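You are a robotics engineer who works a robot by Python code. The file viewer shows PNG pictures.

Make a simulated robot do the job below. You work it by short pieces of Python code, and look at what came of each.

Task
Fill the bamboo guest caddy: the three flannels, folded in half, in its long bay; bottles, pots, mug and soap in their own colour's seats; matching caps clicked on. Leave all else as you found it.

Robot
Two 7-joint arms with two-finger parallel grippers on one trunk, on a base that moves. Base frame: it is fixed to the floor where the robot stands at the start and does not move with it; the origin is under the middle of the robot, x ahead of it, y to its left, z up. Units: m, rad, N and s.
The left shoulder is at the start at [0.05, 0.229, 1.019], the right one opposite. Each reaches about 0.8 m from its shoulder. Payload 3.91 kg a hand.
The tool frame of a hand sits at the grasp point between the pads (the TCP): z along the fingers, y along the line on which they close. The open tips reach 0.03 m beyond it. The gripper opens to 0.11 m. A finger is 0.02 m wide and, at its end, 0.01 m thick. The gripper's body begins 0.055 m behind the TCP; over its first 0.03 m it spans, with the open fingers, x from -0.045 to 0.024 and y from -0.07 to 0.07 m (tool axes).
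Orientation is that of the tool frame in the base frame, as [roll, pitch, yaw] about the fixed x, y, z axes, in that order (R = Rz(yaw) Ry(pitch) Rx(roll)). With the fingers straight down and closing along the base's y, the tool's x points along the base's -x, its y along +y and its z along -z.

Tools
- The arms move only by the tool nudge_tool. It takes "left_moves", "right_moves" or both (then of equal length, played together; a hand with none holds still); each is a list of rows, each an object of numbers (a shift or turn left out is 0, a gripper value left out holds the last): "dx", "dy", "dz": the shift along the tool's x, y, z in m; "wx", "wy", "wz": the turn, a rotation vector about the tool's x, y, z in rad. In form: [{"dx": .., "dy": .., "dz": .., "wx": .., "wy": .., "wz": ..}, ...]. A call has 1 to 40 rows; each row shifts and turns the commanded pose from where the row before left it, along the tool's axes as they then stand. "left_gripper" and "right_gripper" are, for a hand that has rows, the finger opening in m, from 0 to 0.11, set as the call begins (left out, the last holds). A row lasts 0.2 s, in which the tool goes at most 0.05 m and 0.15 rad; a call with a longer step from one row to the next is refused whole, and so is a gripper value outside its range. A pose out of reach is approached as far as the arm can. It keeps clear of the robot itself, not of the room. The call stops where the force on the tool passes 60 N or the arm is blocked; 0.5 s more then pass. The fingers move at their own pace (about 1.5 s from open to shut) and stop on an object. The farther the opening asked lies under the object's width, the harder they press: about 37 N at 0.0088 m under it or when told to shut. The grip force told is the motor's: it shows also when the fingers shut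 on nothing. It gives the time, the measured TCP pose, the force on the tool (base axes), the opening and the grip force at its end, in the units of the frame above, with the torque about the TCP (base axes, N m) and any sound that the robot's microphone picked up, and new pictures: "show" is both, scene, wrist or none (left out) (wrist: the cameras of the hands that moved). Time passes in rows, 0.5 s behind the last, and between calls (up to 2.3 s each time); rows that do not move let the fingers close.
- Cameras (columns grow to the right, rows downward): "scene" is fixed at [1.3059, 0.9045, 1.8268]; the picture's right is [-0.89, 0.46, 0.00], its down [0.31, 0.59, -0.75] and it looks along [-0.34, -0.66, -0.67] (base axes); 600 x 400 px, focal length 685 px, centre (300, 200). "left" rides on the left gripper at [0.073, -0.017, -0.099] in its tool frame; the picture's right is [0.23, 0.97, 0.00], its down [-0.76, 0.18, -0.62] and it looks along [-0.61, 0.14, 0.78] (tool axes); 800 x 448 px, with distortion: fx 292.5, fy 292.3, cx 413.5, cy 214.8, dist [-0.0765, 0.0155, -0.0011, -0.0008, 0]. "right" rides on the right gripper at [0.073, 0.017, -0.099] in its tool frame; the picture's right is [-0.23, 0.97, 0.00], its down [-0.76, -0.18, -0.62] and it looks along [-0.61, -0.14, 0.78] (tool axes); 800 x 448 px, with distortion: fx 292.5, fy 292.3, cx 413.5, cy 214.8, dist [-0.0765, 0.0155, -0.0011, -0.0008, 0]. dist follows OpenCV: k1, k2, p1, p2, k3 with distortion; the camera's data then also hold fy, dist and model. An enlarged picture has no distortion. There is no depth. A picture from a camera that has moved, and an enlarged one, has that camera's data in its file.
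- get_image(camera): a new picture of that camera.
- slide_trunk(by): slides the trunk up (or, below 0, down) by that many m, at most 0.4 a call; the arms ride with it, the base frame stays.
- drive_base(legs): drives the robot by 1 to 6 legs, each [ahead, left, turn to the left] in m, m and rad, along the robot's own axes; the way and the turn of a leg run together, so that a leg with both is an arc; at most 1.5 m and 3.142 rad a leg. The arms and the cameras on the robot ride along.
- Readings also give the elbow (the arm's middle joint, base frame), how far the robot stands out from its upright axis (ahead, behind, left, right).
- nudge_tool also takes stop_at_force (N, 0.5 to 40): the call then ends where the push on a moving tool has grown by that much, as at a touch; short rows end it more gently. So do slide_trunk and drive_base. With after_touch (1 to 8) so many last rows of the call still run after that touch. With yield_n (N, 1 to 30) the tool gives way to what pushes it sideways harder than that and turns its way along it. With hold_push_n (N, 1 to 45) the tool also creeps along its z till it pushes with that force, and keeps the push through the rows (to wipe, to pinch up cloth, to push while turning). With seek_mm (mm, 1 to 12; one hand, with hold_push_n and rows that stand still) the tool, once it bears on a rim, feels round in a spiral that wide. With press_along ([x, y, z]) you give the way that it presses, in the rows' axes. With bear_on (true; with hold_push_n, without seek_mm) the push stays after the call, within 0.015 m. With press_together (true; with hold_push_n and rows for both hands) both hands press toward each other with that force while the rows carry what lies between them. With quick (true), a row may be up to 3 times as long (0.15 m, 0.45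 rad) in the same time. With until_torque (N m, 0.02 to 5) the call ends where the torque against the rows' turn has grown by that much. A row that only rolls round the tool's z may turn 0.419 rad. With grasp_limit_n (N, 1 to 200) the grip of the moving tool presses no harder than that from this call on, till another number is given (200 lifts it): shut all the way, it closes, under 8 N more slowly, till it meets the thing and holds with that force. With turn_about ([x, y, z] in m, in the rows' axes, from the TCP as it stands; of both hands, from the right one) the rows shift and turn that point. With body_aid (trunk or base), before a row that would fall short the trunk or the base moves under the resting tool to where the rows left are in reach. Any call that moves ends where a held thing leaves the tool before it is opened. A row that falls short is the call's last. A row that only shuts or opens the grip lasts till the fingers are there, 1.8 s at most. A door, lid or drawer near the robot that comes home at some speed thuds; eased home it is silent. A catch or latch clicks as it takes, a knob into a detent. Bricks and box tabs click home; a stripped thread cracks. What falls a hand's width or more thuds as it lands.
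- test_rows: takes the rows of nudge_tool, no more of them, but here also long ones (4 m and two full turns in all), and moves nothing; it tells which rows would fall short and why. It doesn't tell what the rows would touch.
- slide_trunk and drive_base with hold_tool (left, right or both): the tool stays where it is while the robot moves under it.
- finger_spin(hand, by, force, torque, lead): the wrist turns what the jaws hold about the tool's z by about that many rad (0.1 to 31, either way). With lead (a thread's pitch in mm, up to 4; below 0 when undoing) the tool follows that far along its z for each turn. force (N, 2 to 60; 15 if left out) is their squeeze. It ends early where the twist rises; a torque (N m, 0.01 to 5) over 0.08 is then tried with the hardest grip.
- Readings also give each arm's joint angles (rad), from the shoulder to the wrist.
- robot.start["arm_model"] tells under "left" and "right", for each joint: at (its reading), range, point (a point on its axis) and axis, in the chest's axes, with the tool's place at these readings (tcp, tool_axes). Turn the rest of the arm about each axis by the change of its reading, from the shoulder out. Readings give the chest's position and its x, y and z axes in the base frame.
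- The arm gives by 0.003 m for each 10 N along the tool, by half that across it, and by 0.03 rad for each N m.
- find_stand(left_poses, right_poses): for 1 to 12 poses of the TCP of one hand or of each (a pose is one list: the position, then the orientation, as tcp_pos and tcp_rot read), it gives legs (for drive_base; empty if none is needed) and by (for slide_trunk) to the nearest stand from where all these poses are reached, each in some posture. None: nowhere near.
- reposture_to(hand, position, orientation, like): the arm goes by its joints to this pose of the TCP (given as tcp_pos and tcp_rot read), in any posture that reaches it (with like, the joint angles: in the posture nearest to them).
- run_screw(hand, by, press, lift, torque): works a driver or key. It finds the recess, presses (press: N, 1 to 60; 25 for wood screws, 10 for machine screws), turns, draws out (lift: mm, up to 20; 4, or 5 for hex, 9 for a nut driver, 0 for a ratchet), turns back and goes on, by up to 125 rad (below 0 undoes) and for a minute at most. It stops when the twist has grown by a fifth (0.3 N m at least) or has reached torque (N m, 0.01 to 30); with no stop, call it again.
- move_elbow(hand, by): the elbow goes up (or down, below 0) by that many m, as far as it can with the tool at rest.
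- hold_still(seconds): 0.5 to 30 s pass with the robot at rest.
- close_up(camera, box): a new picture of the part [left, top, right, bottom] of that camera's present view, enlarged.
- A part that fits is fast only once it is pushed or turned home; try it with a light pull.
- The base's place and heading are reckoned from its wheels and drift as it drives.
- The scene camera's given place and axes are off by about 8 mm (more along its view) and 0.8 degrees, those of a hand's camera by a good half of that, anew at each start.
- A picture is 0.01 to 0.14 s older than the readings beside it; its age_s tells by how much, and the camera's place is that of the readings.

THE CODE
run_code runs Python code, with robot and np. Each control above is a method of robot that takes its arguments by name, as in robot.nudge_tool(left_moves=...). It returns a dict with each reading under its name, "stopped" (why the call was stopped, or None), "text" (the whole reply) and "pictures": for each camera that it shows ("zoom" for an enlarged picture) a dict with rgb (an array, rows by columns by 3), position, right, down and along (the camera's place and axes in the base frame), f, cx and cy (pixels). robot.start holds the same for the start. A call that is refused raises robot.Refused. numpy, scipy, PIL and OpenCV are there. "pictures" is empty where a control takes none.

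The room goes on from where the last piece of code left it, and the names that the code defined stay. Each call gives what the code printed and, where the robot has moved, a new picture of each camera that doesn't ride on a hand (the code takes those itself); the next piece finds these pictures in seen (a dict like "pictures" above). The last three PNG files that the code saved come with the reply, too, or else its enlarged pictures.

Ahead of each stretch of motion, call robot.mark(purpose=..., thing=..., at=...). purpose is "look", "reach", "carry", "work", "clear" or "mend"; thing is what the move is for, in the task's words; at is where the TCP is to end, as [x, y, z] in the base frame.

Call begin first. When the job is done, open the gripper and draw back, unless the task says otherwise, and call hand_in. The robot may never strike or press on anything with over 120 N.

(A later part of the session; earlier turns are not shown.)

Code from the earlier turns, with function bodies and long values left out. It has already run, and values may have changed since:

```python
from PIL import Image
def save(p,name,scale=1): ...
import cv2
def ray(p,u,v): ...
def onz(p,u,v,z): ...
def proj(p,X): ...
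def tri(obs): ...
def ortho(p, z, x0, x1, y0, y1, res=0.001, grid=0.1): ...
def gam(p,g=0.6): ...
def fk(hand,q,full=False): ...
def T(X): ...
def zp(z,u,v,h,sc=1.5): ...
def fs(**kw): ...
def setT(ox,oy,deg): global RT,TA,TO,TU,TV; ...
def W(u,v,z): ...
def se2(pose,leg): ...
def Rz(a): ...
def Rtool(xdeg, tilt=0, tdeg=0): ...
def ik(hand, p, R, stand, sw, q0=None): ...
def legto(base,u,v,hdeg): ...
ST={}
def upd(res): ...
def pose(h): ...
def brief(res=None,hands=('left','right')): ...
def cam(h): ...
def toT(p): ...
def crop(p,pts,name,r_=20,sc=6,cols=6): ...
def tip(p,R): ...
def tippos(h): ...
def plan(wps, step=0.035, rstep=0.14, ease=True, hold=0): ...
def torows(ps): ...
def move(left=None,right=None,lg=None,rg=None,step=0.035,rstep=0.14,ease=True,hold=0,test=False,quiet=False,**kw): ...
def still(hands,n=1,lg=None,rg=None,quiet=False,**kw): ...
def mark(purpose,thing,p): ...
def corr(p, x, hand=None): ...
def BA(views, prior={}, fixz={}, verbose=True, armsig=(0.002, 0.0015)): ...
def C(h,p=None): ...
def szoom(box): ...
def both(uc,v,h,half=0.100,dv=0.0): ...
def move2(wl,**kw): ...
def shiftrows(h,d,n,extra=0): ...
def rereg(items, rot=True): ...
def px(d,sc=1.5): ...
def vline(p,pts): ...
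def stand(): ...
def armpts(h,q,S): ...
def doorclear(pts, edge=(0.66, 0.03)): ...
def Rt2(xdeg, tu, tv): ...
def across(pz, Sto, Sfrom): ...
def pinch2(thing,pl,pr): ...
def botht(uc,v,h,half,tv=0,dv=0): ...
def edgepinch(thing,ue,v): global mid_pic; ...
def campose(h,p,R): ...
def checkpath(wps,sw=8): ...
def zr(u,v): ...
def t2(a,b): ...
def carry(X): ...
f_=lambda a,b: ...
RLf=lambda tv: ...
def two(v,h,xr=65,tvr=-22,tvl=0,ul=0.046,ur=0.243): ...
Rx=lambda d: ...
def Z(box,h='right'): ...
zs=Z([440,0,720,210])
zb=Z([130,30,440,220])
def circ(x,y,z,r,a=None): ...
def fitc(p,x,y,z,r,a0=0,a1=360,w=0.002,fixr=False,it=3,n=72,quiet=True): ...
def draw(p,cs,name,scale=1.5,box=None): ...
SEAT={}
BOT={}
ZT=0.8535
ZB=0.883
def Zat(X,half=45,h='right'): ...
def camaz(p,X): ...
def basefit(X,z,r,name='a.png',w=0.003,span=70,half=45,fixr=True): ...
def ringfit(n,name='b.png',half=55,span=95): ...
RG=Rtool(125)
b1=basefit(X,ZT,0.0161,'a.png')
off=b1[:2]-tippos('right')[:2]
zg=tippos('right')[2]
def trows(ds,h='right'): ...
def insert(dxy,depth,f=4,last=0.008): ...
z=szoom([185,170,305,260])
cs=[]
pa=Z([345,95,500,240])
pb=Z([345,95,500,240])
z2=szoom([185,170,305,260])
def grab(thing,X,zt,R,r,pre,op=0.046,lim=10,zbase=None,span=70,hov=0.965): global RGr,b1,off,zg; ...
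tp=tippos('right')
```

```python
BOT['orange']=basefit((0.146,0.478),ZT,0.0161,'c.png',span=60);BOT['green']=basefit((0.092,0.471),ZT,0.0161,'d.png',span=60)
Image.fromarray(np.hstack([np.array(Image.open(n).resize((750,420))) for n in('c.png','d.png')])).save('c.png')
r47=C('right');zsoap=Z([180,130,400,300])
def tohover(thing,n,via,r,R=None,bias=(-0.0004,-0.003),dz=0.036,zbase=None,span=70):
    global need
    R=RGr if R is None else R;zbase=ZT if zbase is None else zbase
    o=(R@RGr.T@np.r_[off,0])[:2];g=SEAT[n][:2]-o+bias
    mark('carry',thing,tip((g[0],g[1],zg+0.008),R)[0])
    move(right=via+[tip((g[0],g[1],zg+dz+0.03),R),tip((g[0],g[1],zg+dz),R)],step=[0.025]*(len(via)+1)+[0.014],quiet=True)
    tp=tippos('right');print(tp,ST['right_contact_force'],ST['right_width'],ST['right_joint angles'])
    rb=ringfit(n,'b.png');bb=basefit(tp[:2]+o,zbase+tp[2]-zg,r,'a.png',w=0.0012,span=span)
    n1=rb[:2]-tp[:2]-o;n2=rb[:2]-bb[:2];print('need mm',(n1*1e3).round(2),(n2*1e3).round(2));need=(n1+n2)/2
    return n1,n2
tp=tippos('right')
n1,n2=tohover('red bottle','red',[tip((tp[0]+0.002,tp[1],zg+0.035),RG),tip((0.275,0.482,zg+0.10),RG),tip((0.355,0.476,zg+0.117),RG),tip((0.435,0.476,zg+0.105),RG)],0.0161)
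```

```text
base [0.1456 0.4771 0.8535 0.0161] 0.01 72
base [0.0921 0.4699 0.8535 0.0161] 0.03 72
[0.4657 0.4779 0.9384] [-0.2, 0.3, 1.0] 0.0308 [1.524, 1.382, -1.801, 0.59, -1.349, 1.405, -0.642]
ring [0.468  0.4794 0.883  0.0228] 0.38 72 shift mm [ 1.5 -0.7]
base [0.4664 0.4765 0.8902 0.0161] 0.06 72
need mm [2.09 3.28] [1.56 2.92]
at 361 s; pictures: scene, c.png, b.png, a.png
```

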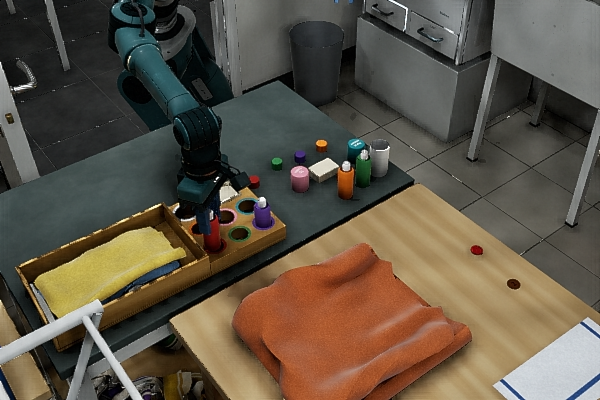

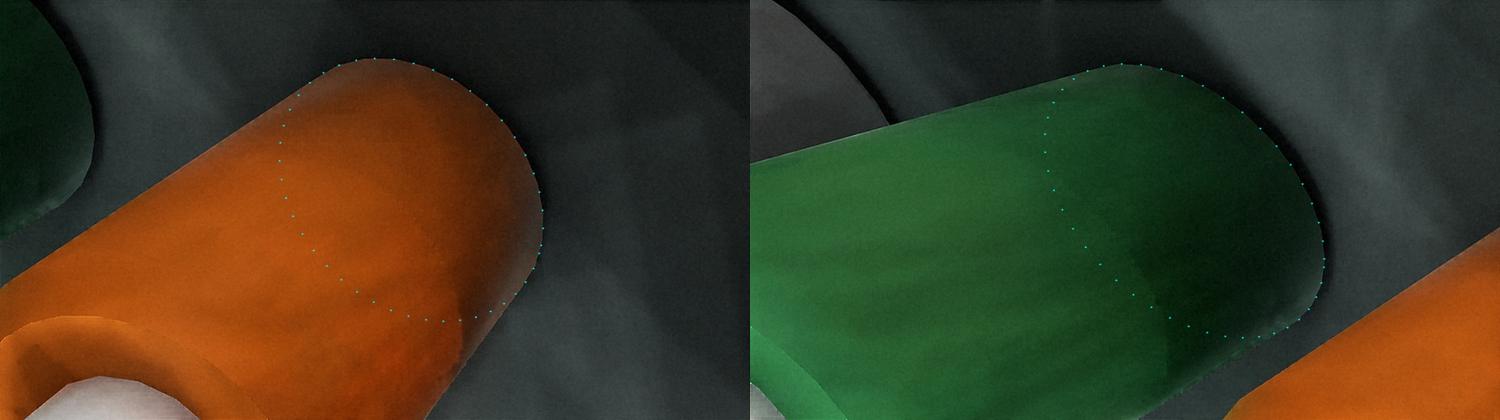

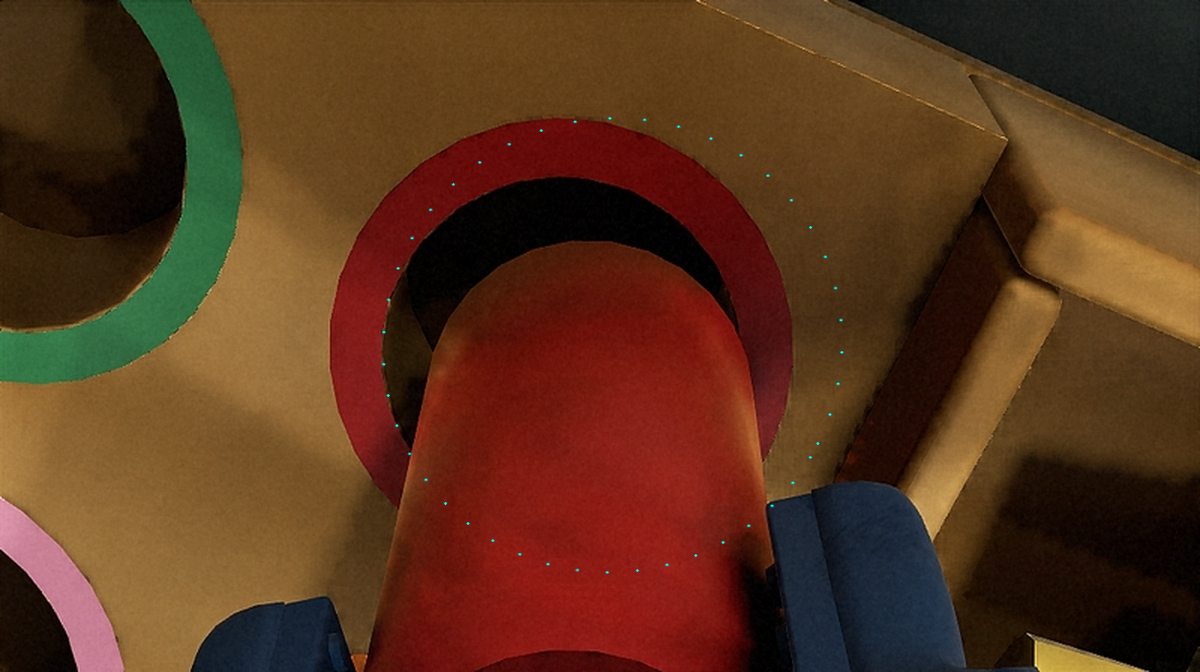

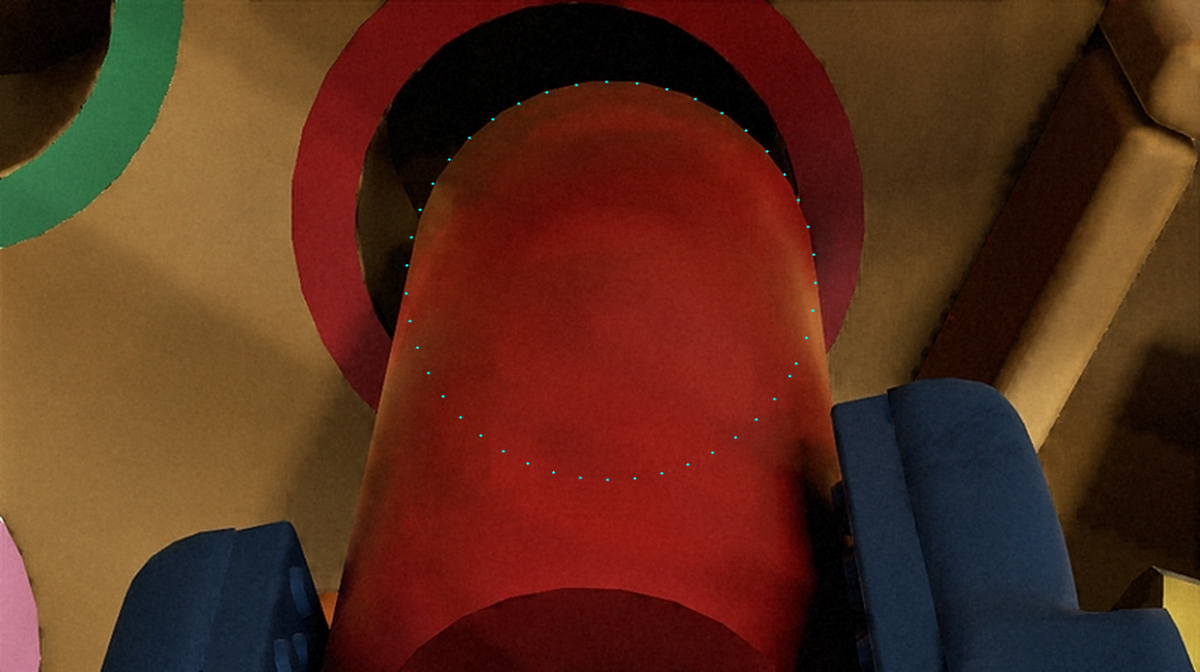

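```python
def coarse(p,x,y,z,rs,a0,a1,rng=0.007):
    im=cv2.GaussianBlur(cv2.cvtColor(p['rgb'],cv2.COLOR_RGB2LAB).astype(np.float32),(0,0),1.5);a=np.radians(np.linspace(a0,a1,40));best=(-1,x,y)
    for dx in np.arange(-rng,rng+1e-9,0.0005):
        for dy in np.arange(-rng,rng+1e-9,0.0005):
            sc=0
            for r in rs:
                v=[]
                for d in(-0.0006,0.0006):
                    uv=proj(p,circ(x+dx,y+dy,z,r+d,a));iu=np.clip(uv[:,0].round().astype(int),0,im.shape[1]-1);iv=np.clip(uv[:,1].round().astype(int),0,im.shape[0]-1);v.append(im[iv,iu])
                sc+=np.sqrt(np.linalg.norm(v[0]-v[1],axis=1)).mean()
            if sc>best[0]: best=(sc,x+dx,y+dy)
    return best[1:]
def ringfit(n,name='b.png',half=58,span=95):
    s=SEAT[n];p=Zat(s[:3],half);az=camaz(p,s)
    x,y=coarse(p,s[0],s[1],ZB,(s[3],s[3]+0.0054),az-85,az+85)
    b,e,k=fitc(p,x,y,ZB,s[3]+0.0054,az-span,az+span,w=0.0012);draw(p,[b],name);print('ring',b.round(4),round(e*1e3,2),k,'shift mm',((b[:2]-s[:2])*1e3).round(1))
    if e>0.00015 or abs(b[3]-s[3]-0.0054)>0.0005: raise RuntimeError('poor ring fit')
    return b
rb=ringfit('red');tp=tippos('right');print(((rb[:2]-tp[:2]-off)*1e3).round(2),((rb[:2]-[0.4664,0.4765])*1e3).round(2))
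```

```text
ring [0.4633 0.4772 0.883  0.0231] 0.04 72 shift mm [-3.2 -2.8]
[-2.6   1.14] [-3.12  0.74]
at 361 s; pictures: b.png
```

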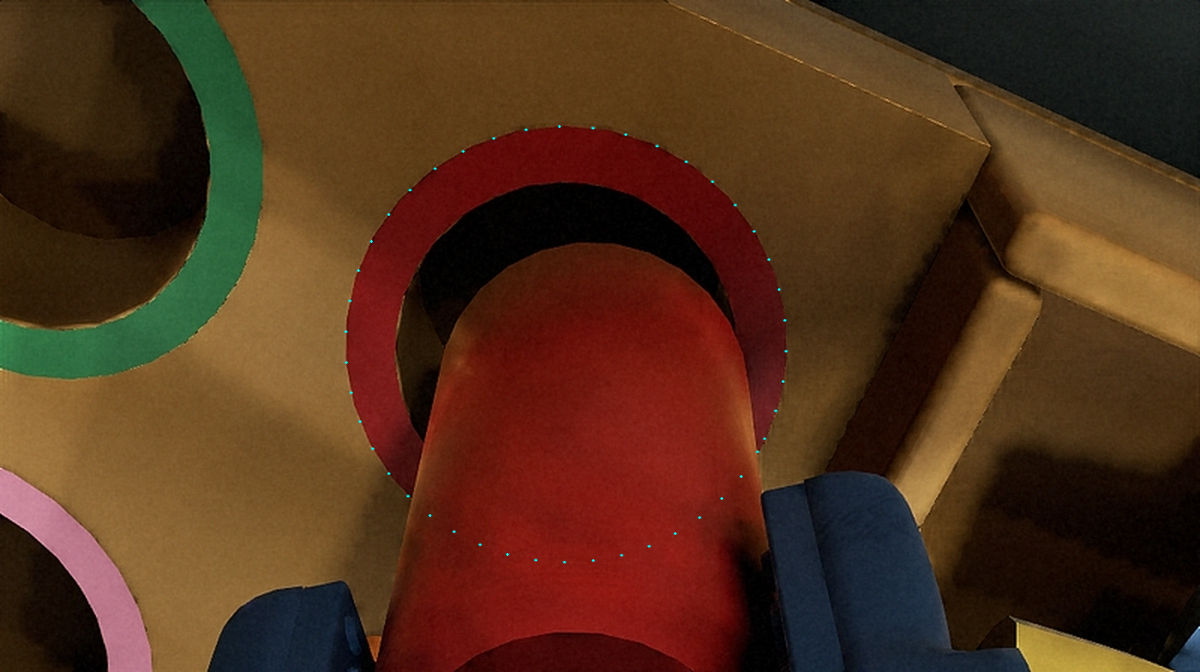

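```python
def insert(dxy,depth,f=4,last=0.008):
    d0=0.003;n=max(1,int(round((depth-d0-last)/0.005)));m=max(1,int(round(last/0.002)))
    ds=[(dxy[0],dxy[1],-0.001),(0,0,-0.002)]+[(0,0,-(depth-d0-last)/n)]*n+[(0,0,-last/m)]*m
    res=upd(robot.nudge_tool(right_moves=trows(ds),stop_at_force=f));print(str(res['stopped'])[:30],tippos('right'),ST['right_contact_force'],ST['right_width'],'rise',round(tippos('right')[2]-zg,4));return res
res=insert((-0.0031,0.0008),0.034)
z=szoom([185,170,305,260]);save(z,'b.png',1.5);save(Z([345,95,500,240]),'a.png',1.2)
```

```text
stopped in row 11 (right hand) [0.4629 0.4794 0.9103] [-0.1, 0.1, 0.7] 0.0308 rise 0.0086
at 363 s; pictures: scene, b.png, a.png
```

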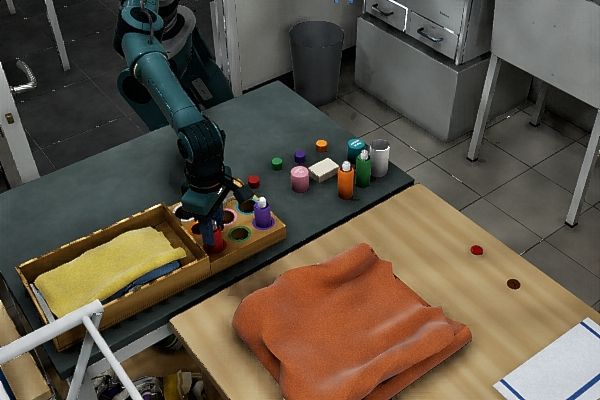

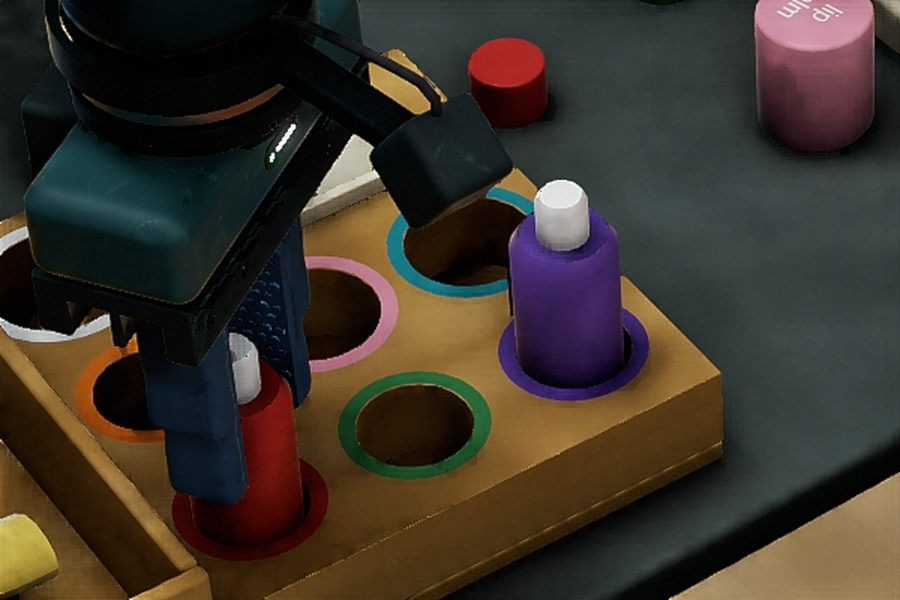

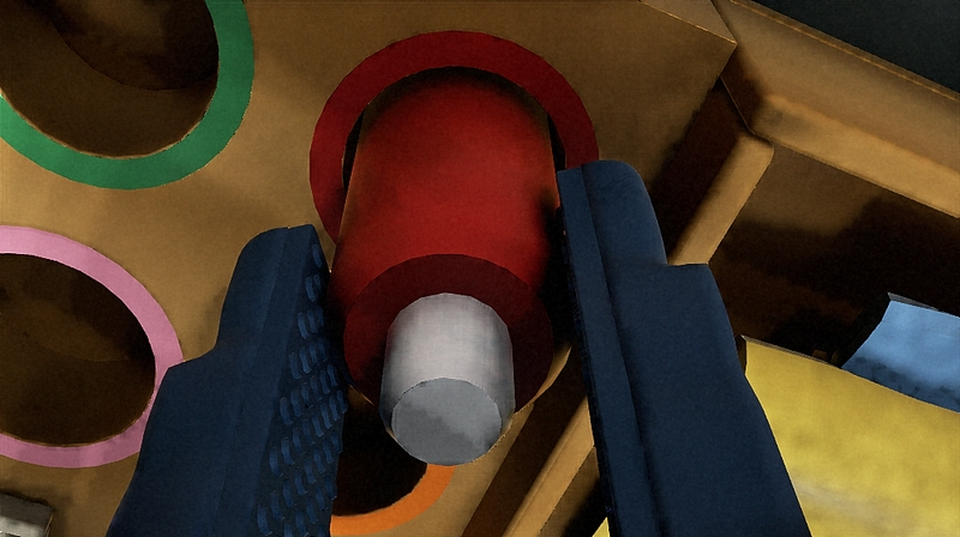

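```python
ZT=0.851;RB_=0.0163
mark('clear','red bottle',(0.463,0.479,0.99))
tp=tippos('right')
move(right=[tip((tp[0],tp[1],tp[2]+0.004),RG)],rg=0.044,step=0.002,ease=False,quiet=True)
R55=Rtool(55)
grab('orange bottle',(0.1456,0.4775),0.901,R55,RB_,[tip((tp[0],tp[1],0.964),RG),tip((0.40,0.477,0.988),Rtool(115)),tip((0.22,0.477,0.99),Rtool(70))])
save(C('right'),'c.png',1.2)
```

```text
base [0.1443 0.4785 0.851  0.0163] 0.04 72
in jaws mm [ 0.7 -2.4] [0.0, 0.5, 0.4]
base [0.1443 0.4784 0.851  0.0163] 0.08 72
off [-0.0014  0.0019] 0.0308 10.7 [-0.1, 0.2, 0.5]
at 370 s; pictures: scene, b.png, a.png, c.png
```

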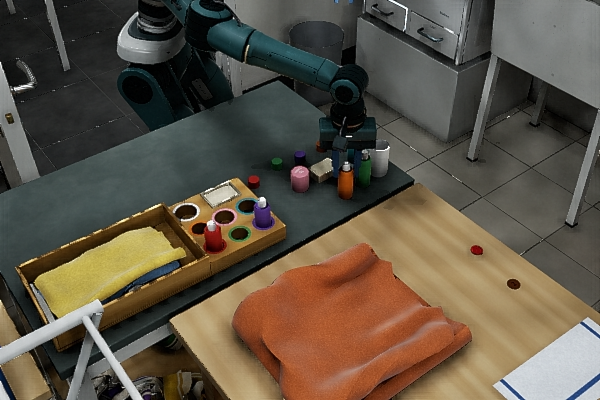

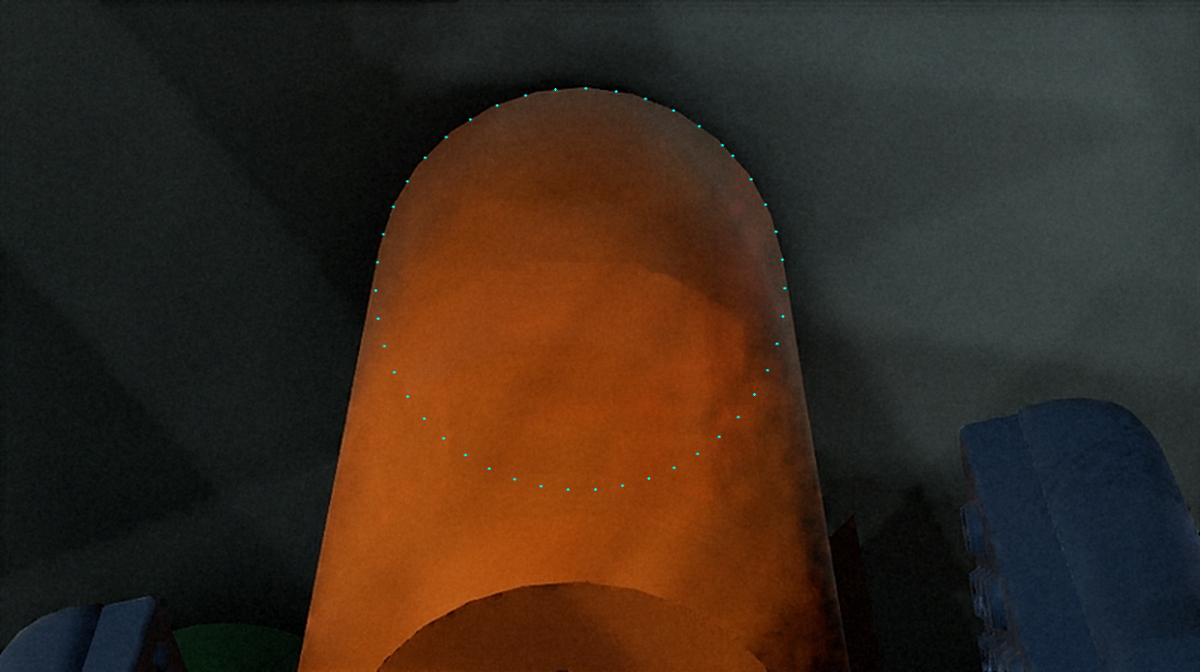

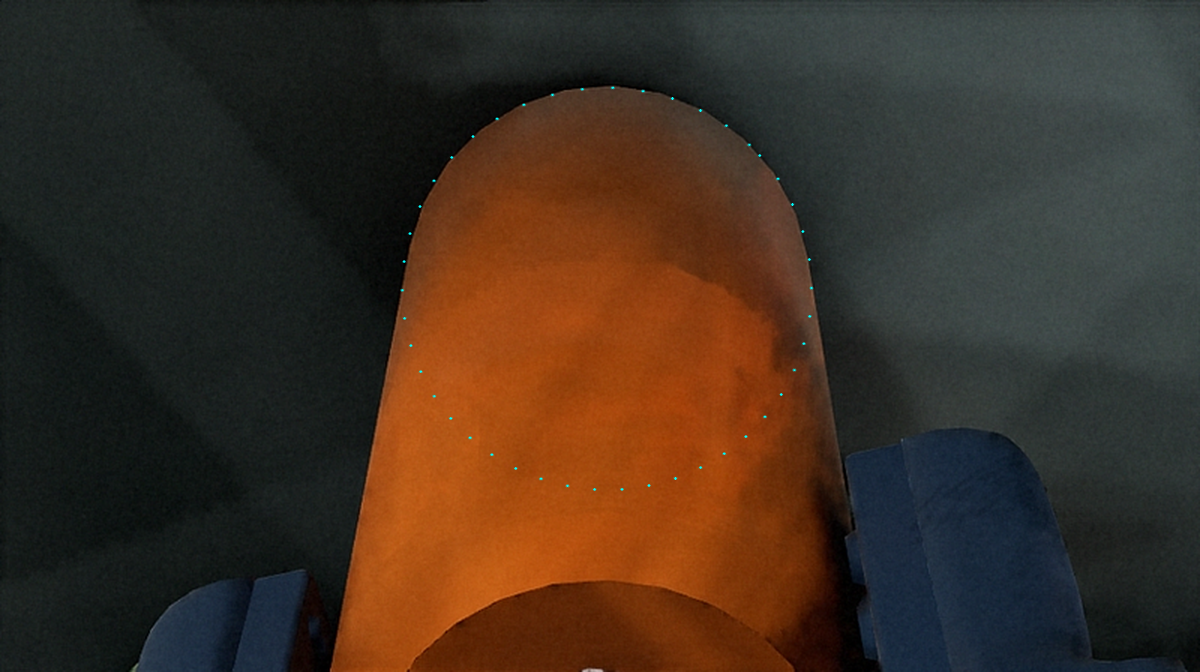

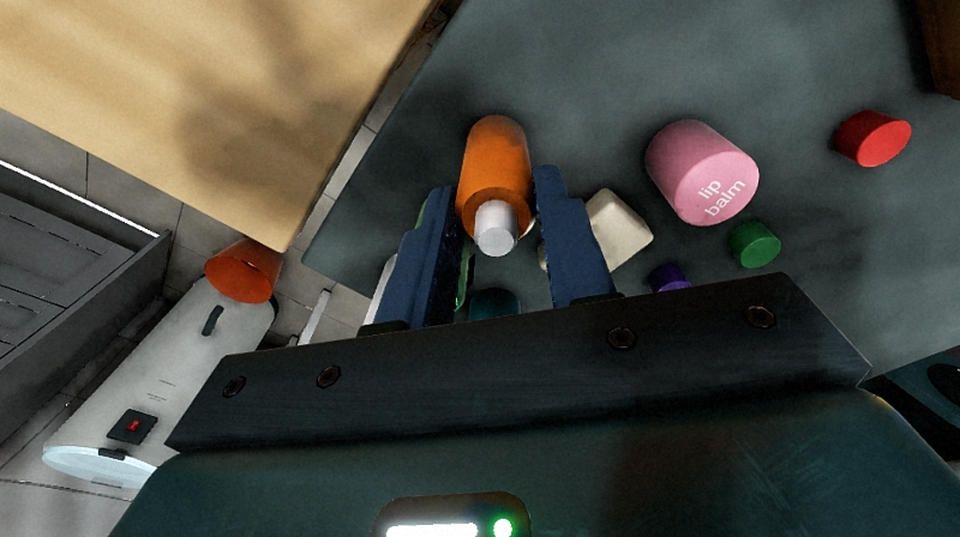

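```python
tp=tippos('right')
n1,n2=tohover('orange bottle','orange',[tip((tp[0]+0.002,tp[1],zg+0.035),R55),tip((0.22,0.452,zg+0.078),R55),tip((0.34,0.42,zg+0.085),R55),tip((0.43,0.416,zg+0.08),R55)],RB_,bias=(-0.0035,-0.002),dz=0.038)
print(ST['right_elbow'])
```

```text
[0.4638 0.415  0.9403] [-0.1, 0.4, 0.6] 0.0305 [1.574, 1.684, -1.747, 1.129, -1.497, 1.415, 0.833]
ring [0.4607 0.4224 0.883  0.0231] 0.04 72 shift mm [-5.6  1.8]
base [0.4624 0.4167 0.8883 0.0163] 0.08 72
need mm [-1.73  5.53] [-1.77  5.74]
[1.088, -0.3121, 1.205]
at 374 s; pictures: scene, b.png, a.png
```

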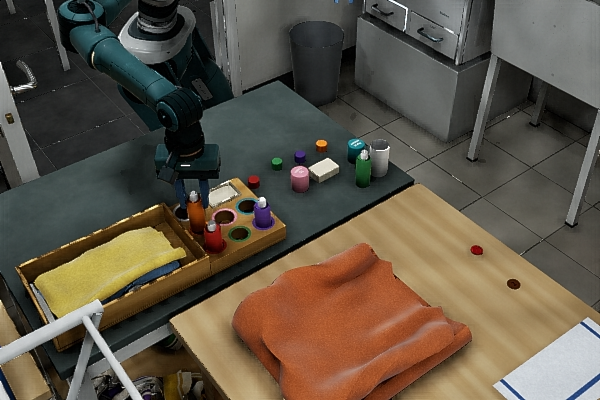

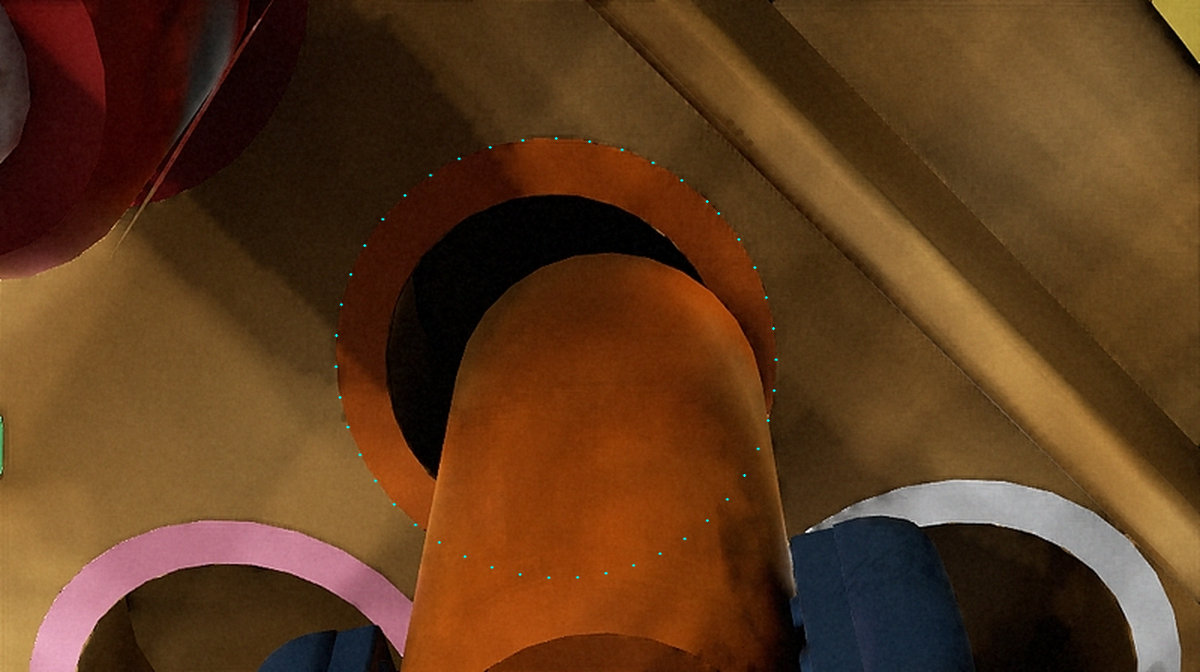

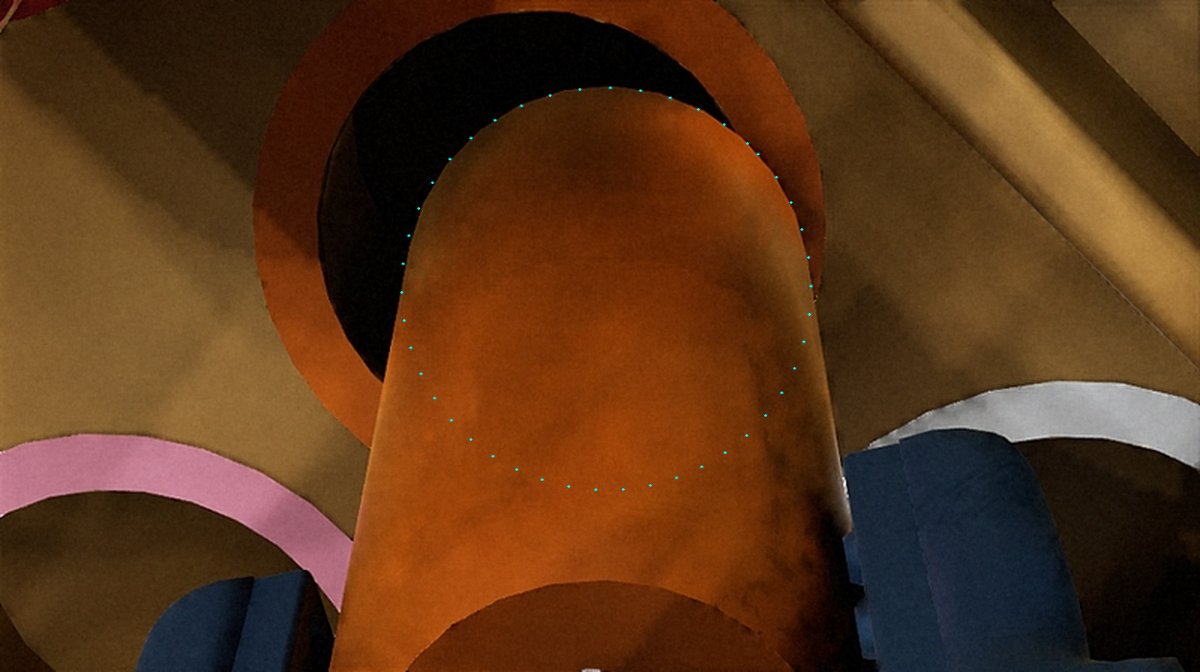

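```python
res=insert(n2,0.035)
z=szoom([175,170,295,260]);save(z,'b.png',1.5);save(Z([345,95,500,240]),'a.png',1.2)
```

```text
stopped in row 10 (right hand) [0.462  0.4214 0.912 ] [-0.2, 0.3, 0.8] 0.0305 rise 0.009
at 377 s; pictures: scene, b.png, a.png
```

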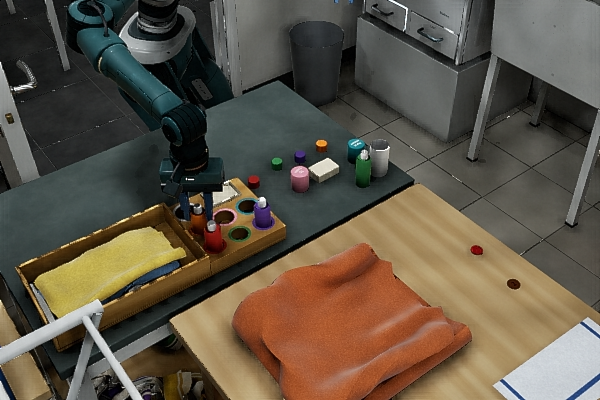

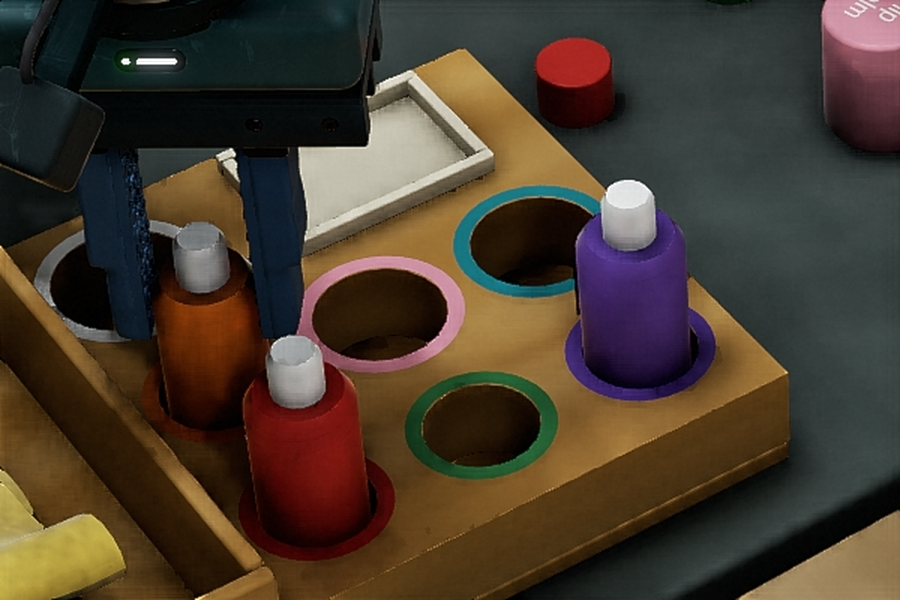

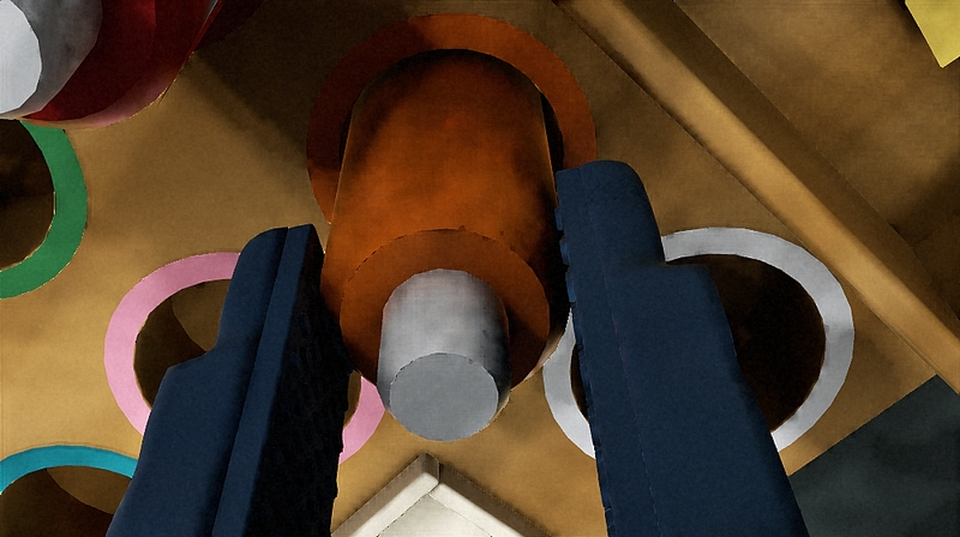

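```python
def letgo(thing,op,up=0.004):
    tp=tippos('right');mark('clear',thing,(tp[0],tp[1],0.995))
    move(right=[tip((tp[0],tp[1],tp[2]+up),RGr)],rg=op,step=0.002,ease=False,quiet=True);return tp
tp=letgo('orange bottle',0.044)
R45=Rtool(45)
grab('green bottle',(0.0916,0.4707),0.901,R45,RB_,[tip((tp[0],tp[1],0.964),R55),tip((0.40,0.425,0.988),R55),tip((0.16,0.46,0.99),Rtool(48))])
save(C('right'),'c.png',1.2)
```

```text
base [0.0909 0.471  0.851  0.0163] 0.01 72
in jaws mm [-2.1 -0.4] [-0.1, 0.2, 0.2]
base [0.0904 0.4711 0.851  0.0163] 0.04 72
off [-0.002  -0.0012] 0.0308 7.3 [-0.1, 0.3, 0.3]
at 384 s; pictures: scene, b.png, a.png, c.png
```

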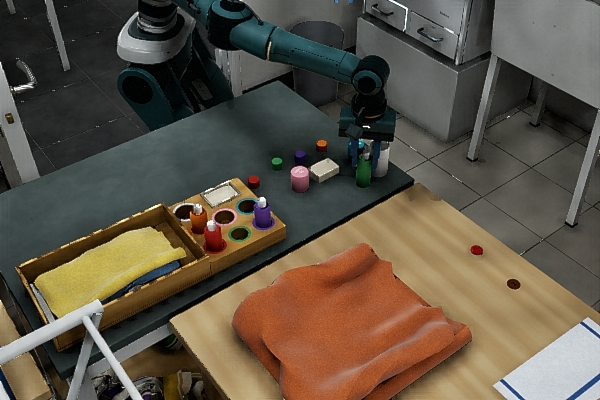

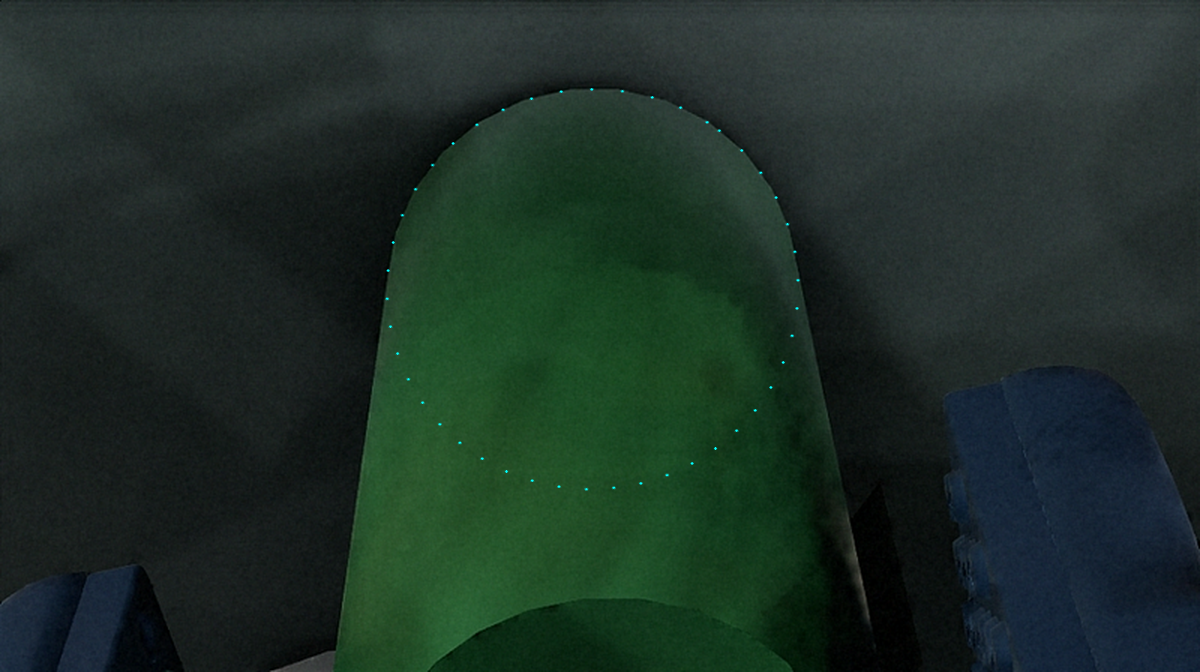

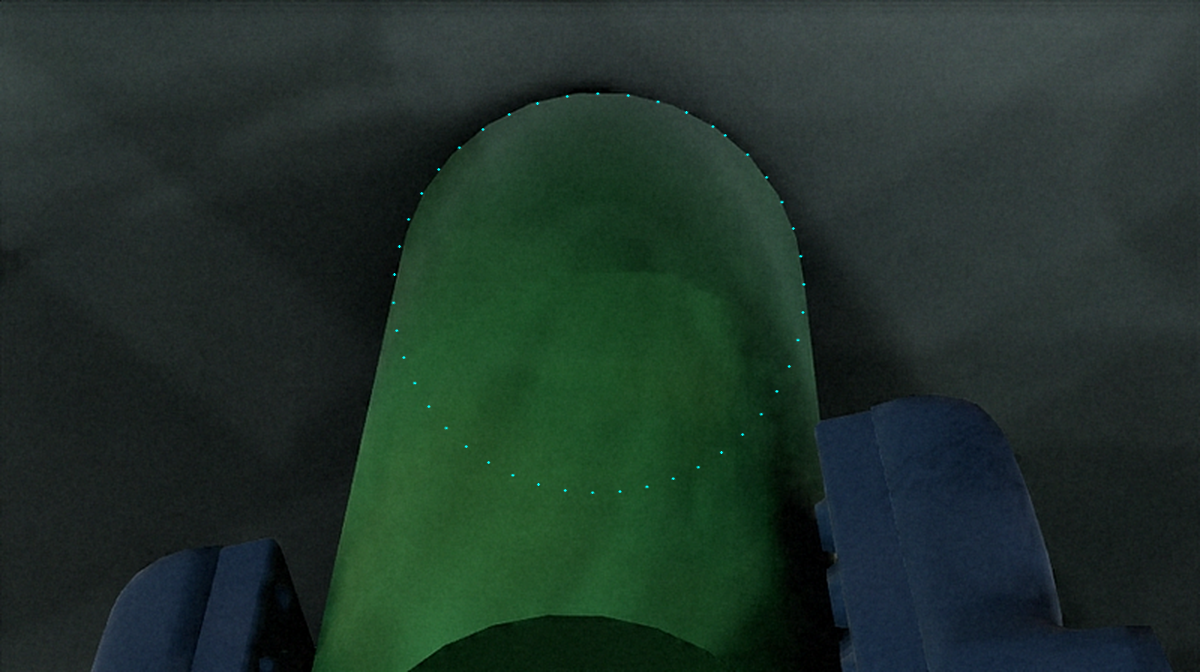

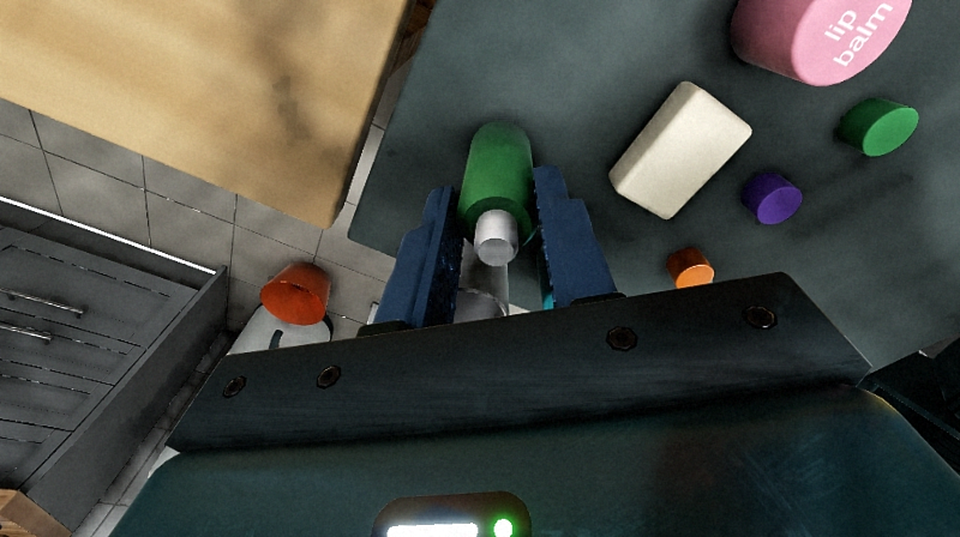

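```python
zsoap2=Z([480,40,700,200])
tp=tippos('right')
n1,n2=tohover('green bottle','green',[tip((tp[0]+0.002,tp[1],zg+0.035),R45),tip((0.17,0.472,zg+0.095),R45),tip((0.33,0.476,zg+0.12),R45),tip((0.403,0.481,zg+0.115),R45)],RB_,bias=(-0.004,0.001),dz=0.038)
```

```text
[0.4086 0.4809 0.9379] [-0.1, 0.4, -0.2] 0.0308 [1.419, 1.368, -1.587, 0.749, -1.475, 1.431, 0.939]
ring [0.4052 0.4802 0.883  0.0229] 0.04 72 shift mm [-4.5  0.1]
base [0.4064 0.4803 0.8879 0.0163] 0.04 72
need mm [-1.36  0.51] [-1.14 -0.06]
at 389 s; pictures: scene, b.png, a.png
```

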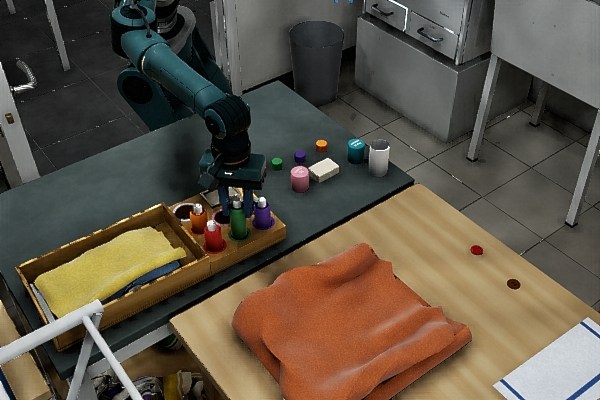

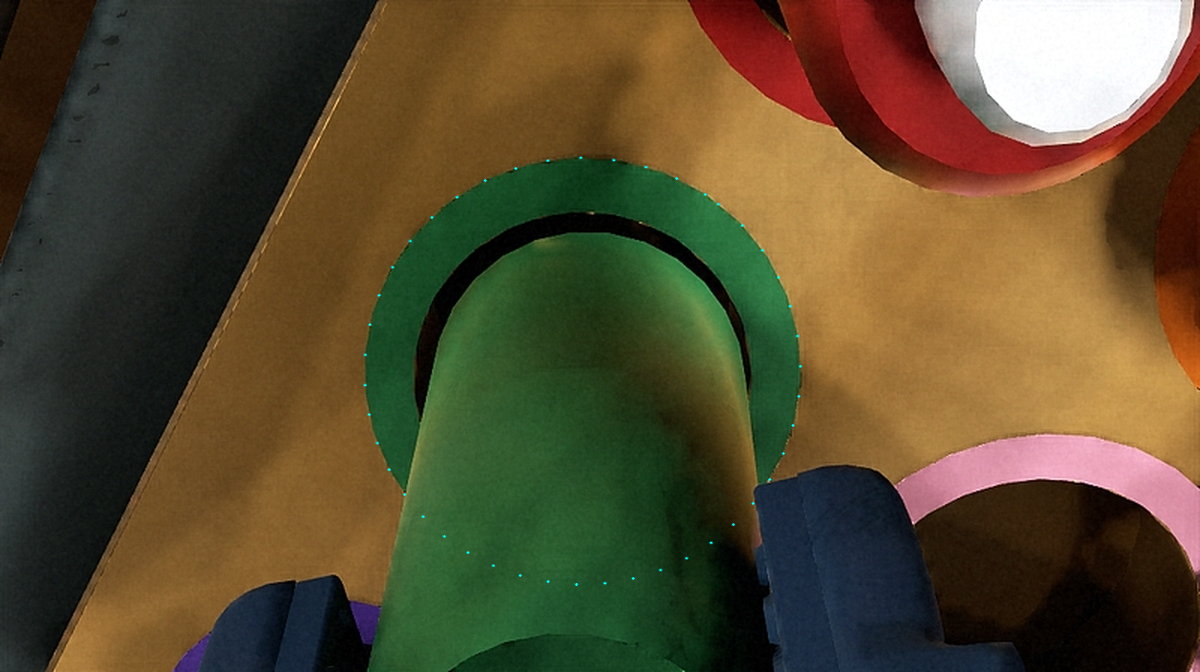

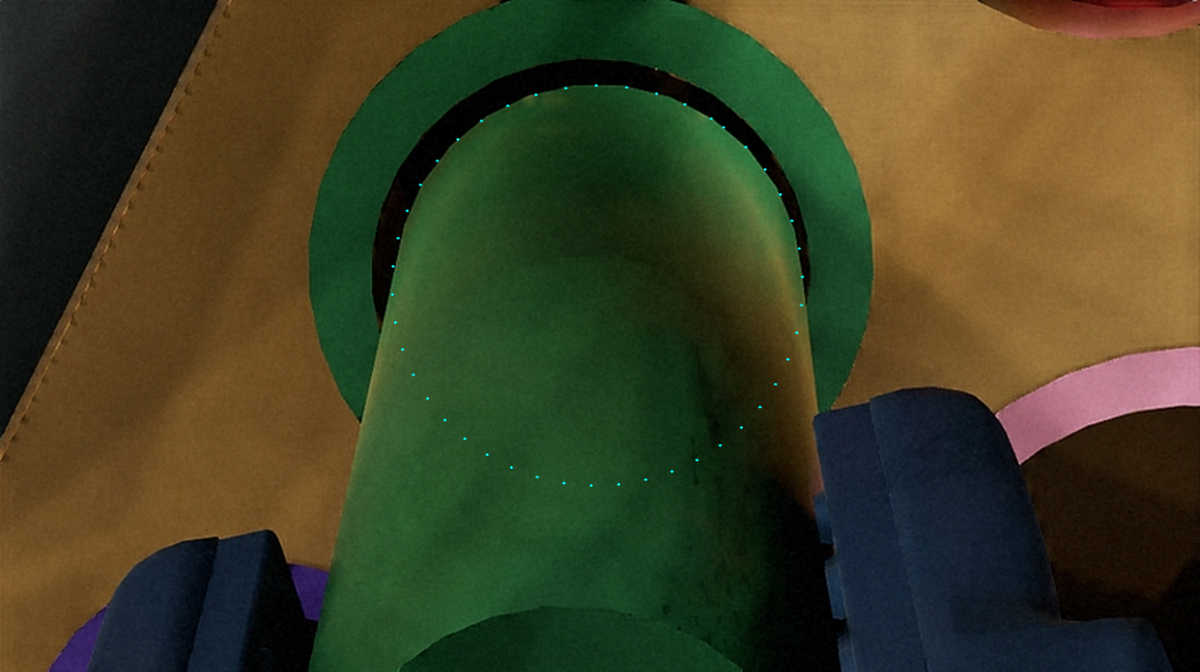

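```python
res=insert(n2,0.033)
z=szoom([175,170,295,260]);save(z,'b.png',1.5)
cs=[]
for n,X,r,zt in[('pink',(0.2123,0.4057),0.019,0.896),('teal',(0.0547,0.4009),0.019,0.896),('mug',(0.0412,0.4651),0.021,0.9255)]:
    az=camaz(zb,X)
    if n!='mug':
        b,e,k=fitc(zb,X[0],X[1],ZT,r,az-(70 if n=='teal' else 80),az+(70 if n=='teal' else 40),w=0.004);print(n,b.round(4),round(e*1e3,2));cs.append(b)
    else:
        b,e,k=fitc(zb,X[0],X[1],zt,r,az+90,az+270,w=0.004);print(n,b.round(4),round(e*1e3,2));cs.append(b)
draw(zb,cs,'a.png')
```

```text
stopped in row 10 (right hand) [0.407  0.4806 0.9093] [-0.1, 0.4, 0.5] 0.0308 rise 0.0083
pink [0.2097 0.4027 0.851  0.0189] 0.13
teal [0.05   0.398  0.851  0.0226] 0.29
mug [0.0391 0.461  0.9255 0.0209] 0.09
at 391 s; pictures: scene, b.png, a.png
```

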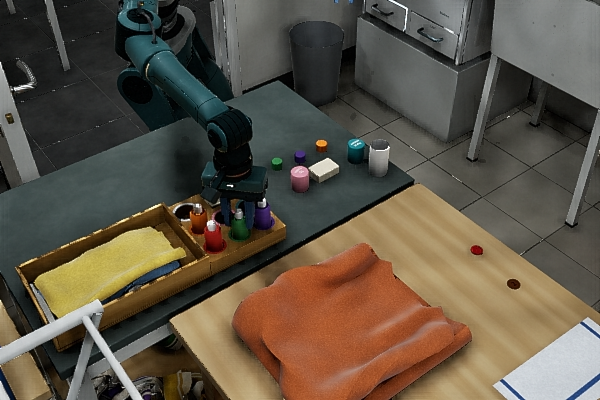

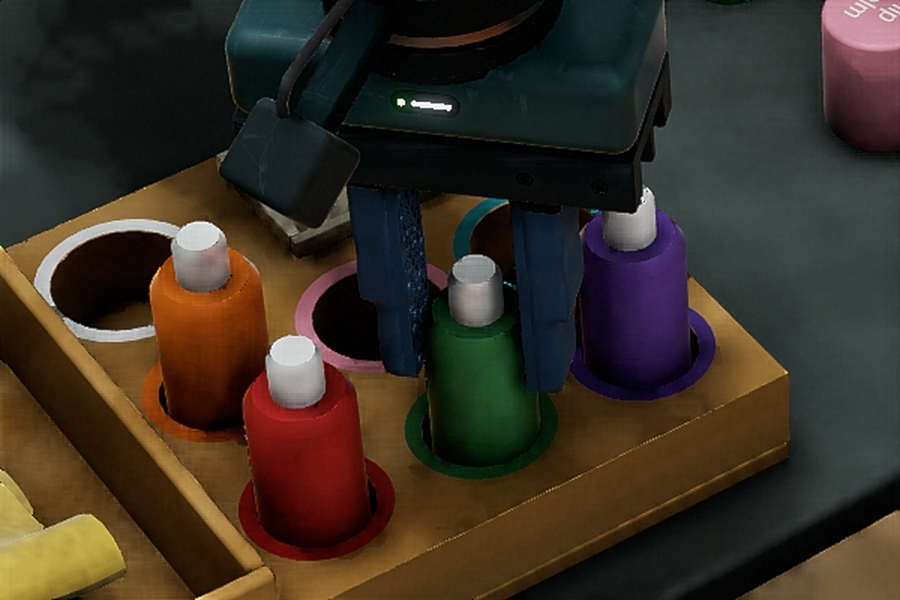

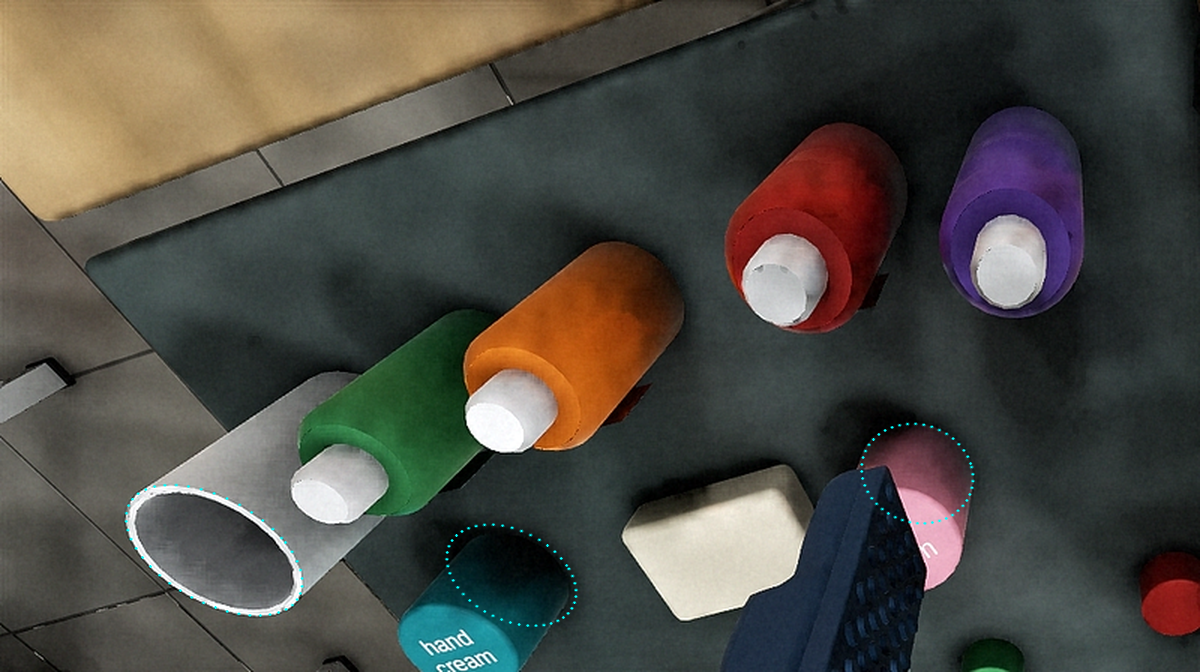

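```python
RP_=0.0193
tp=letgo('green bottle',0.042)
grab('pink pot',(0.2098,0.4035),0.880,R45,RP_,[tip((tp[0],tp[1],0.964),R45),tip((0.36,0.455,0.982),R45),tip((0.25,0.41,0.96),R45)],op=0.052,hov=0.918)
save(C('right'),'c.png',1.2)
```

```text
base [0.208  0.4023 0.851  0.0193] 0.04 72
in jaws mm [-2.6  0.7] [0.0, 0.2, 0.6]
base [0.2066 0.4037 0.851  0.0193] 0.03 72
off [-0.003  -0.0007] 0.037 8.4 [0.0, 0.2, 0.4]
at 397 s; pictures: scene, b.png, a.png, c.png
```

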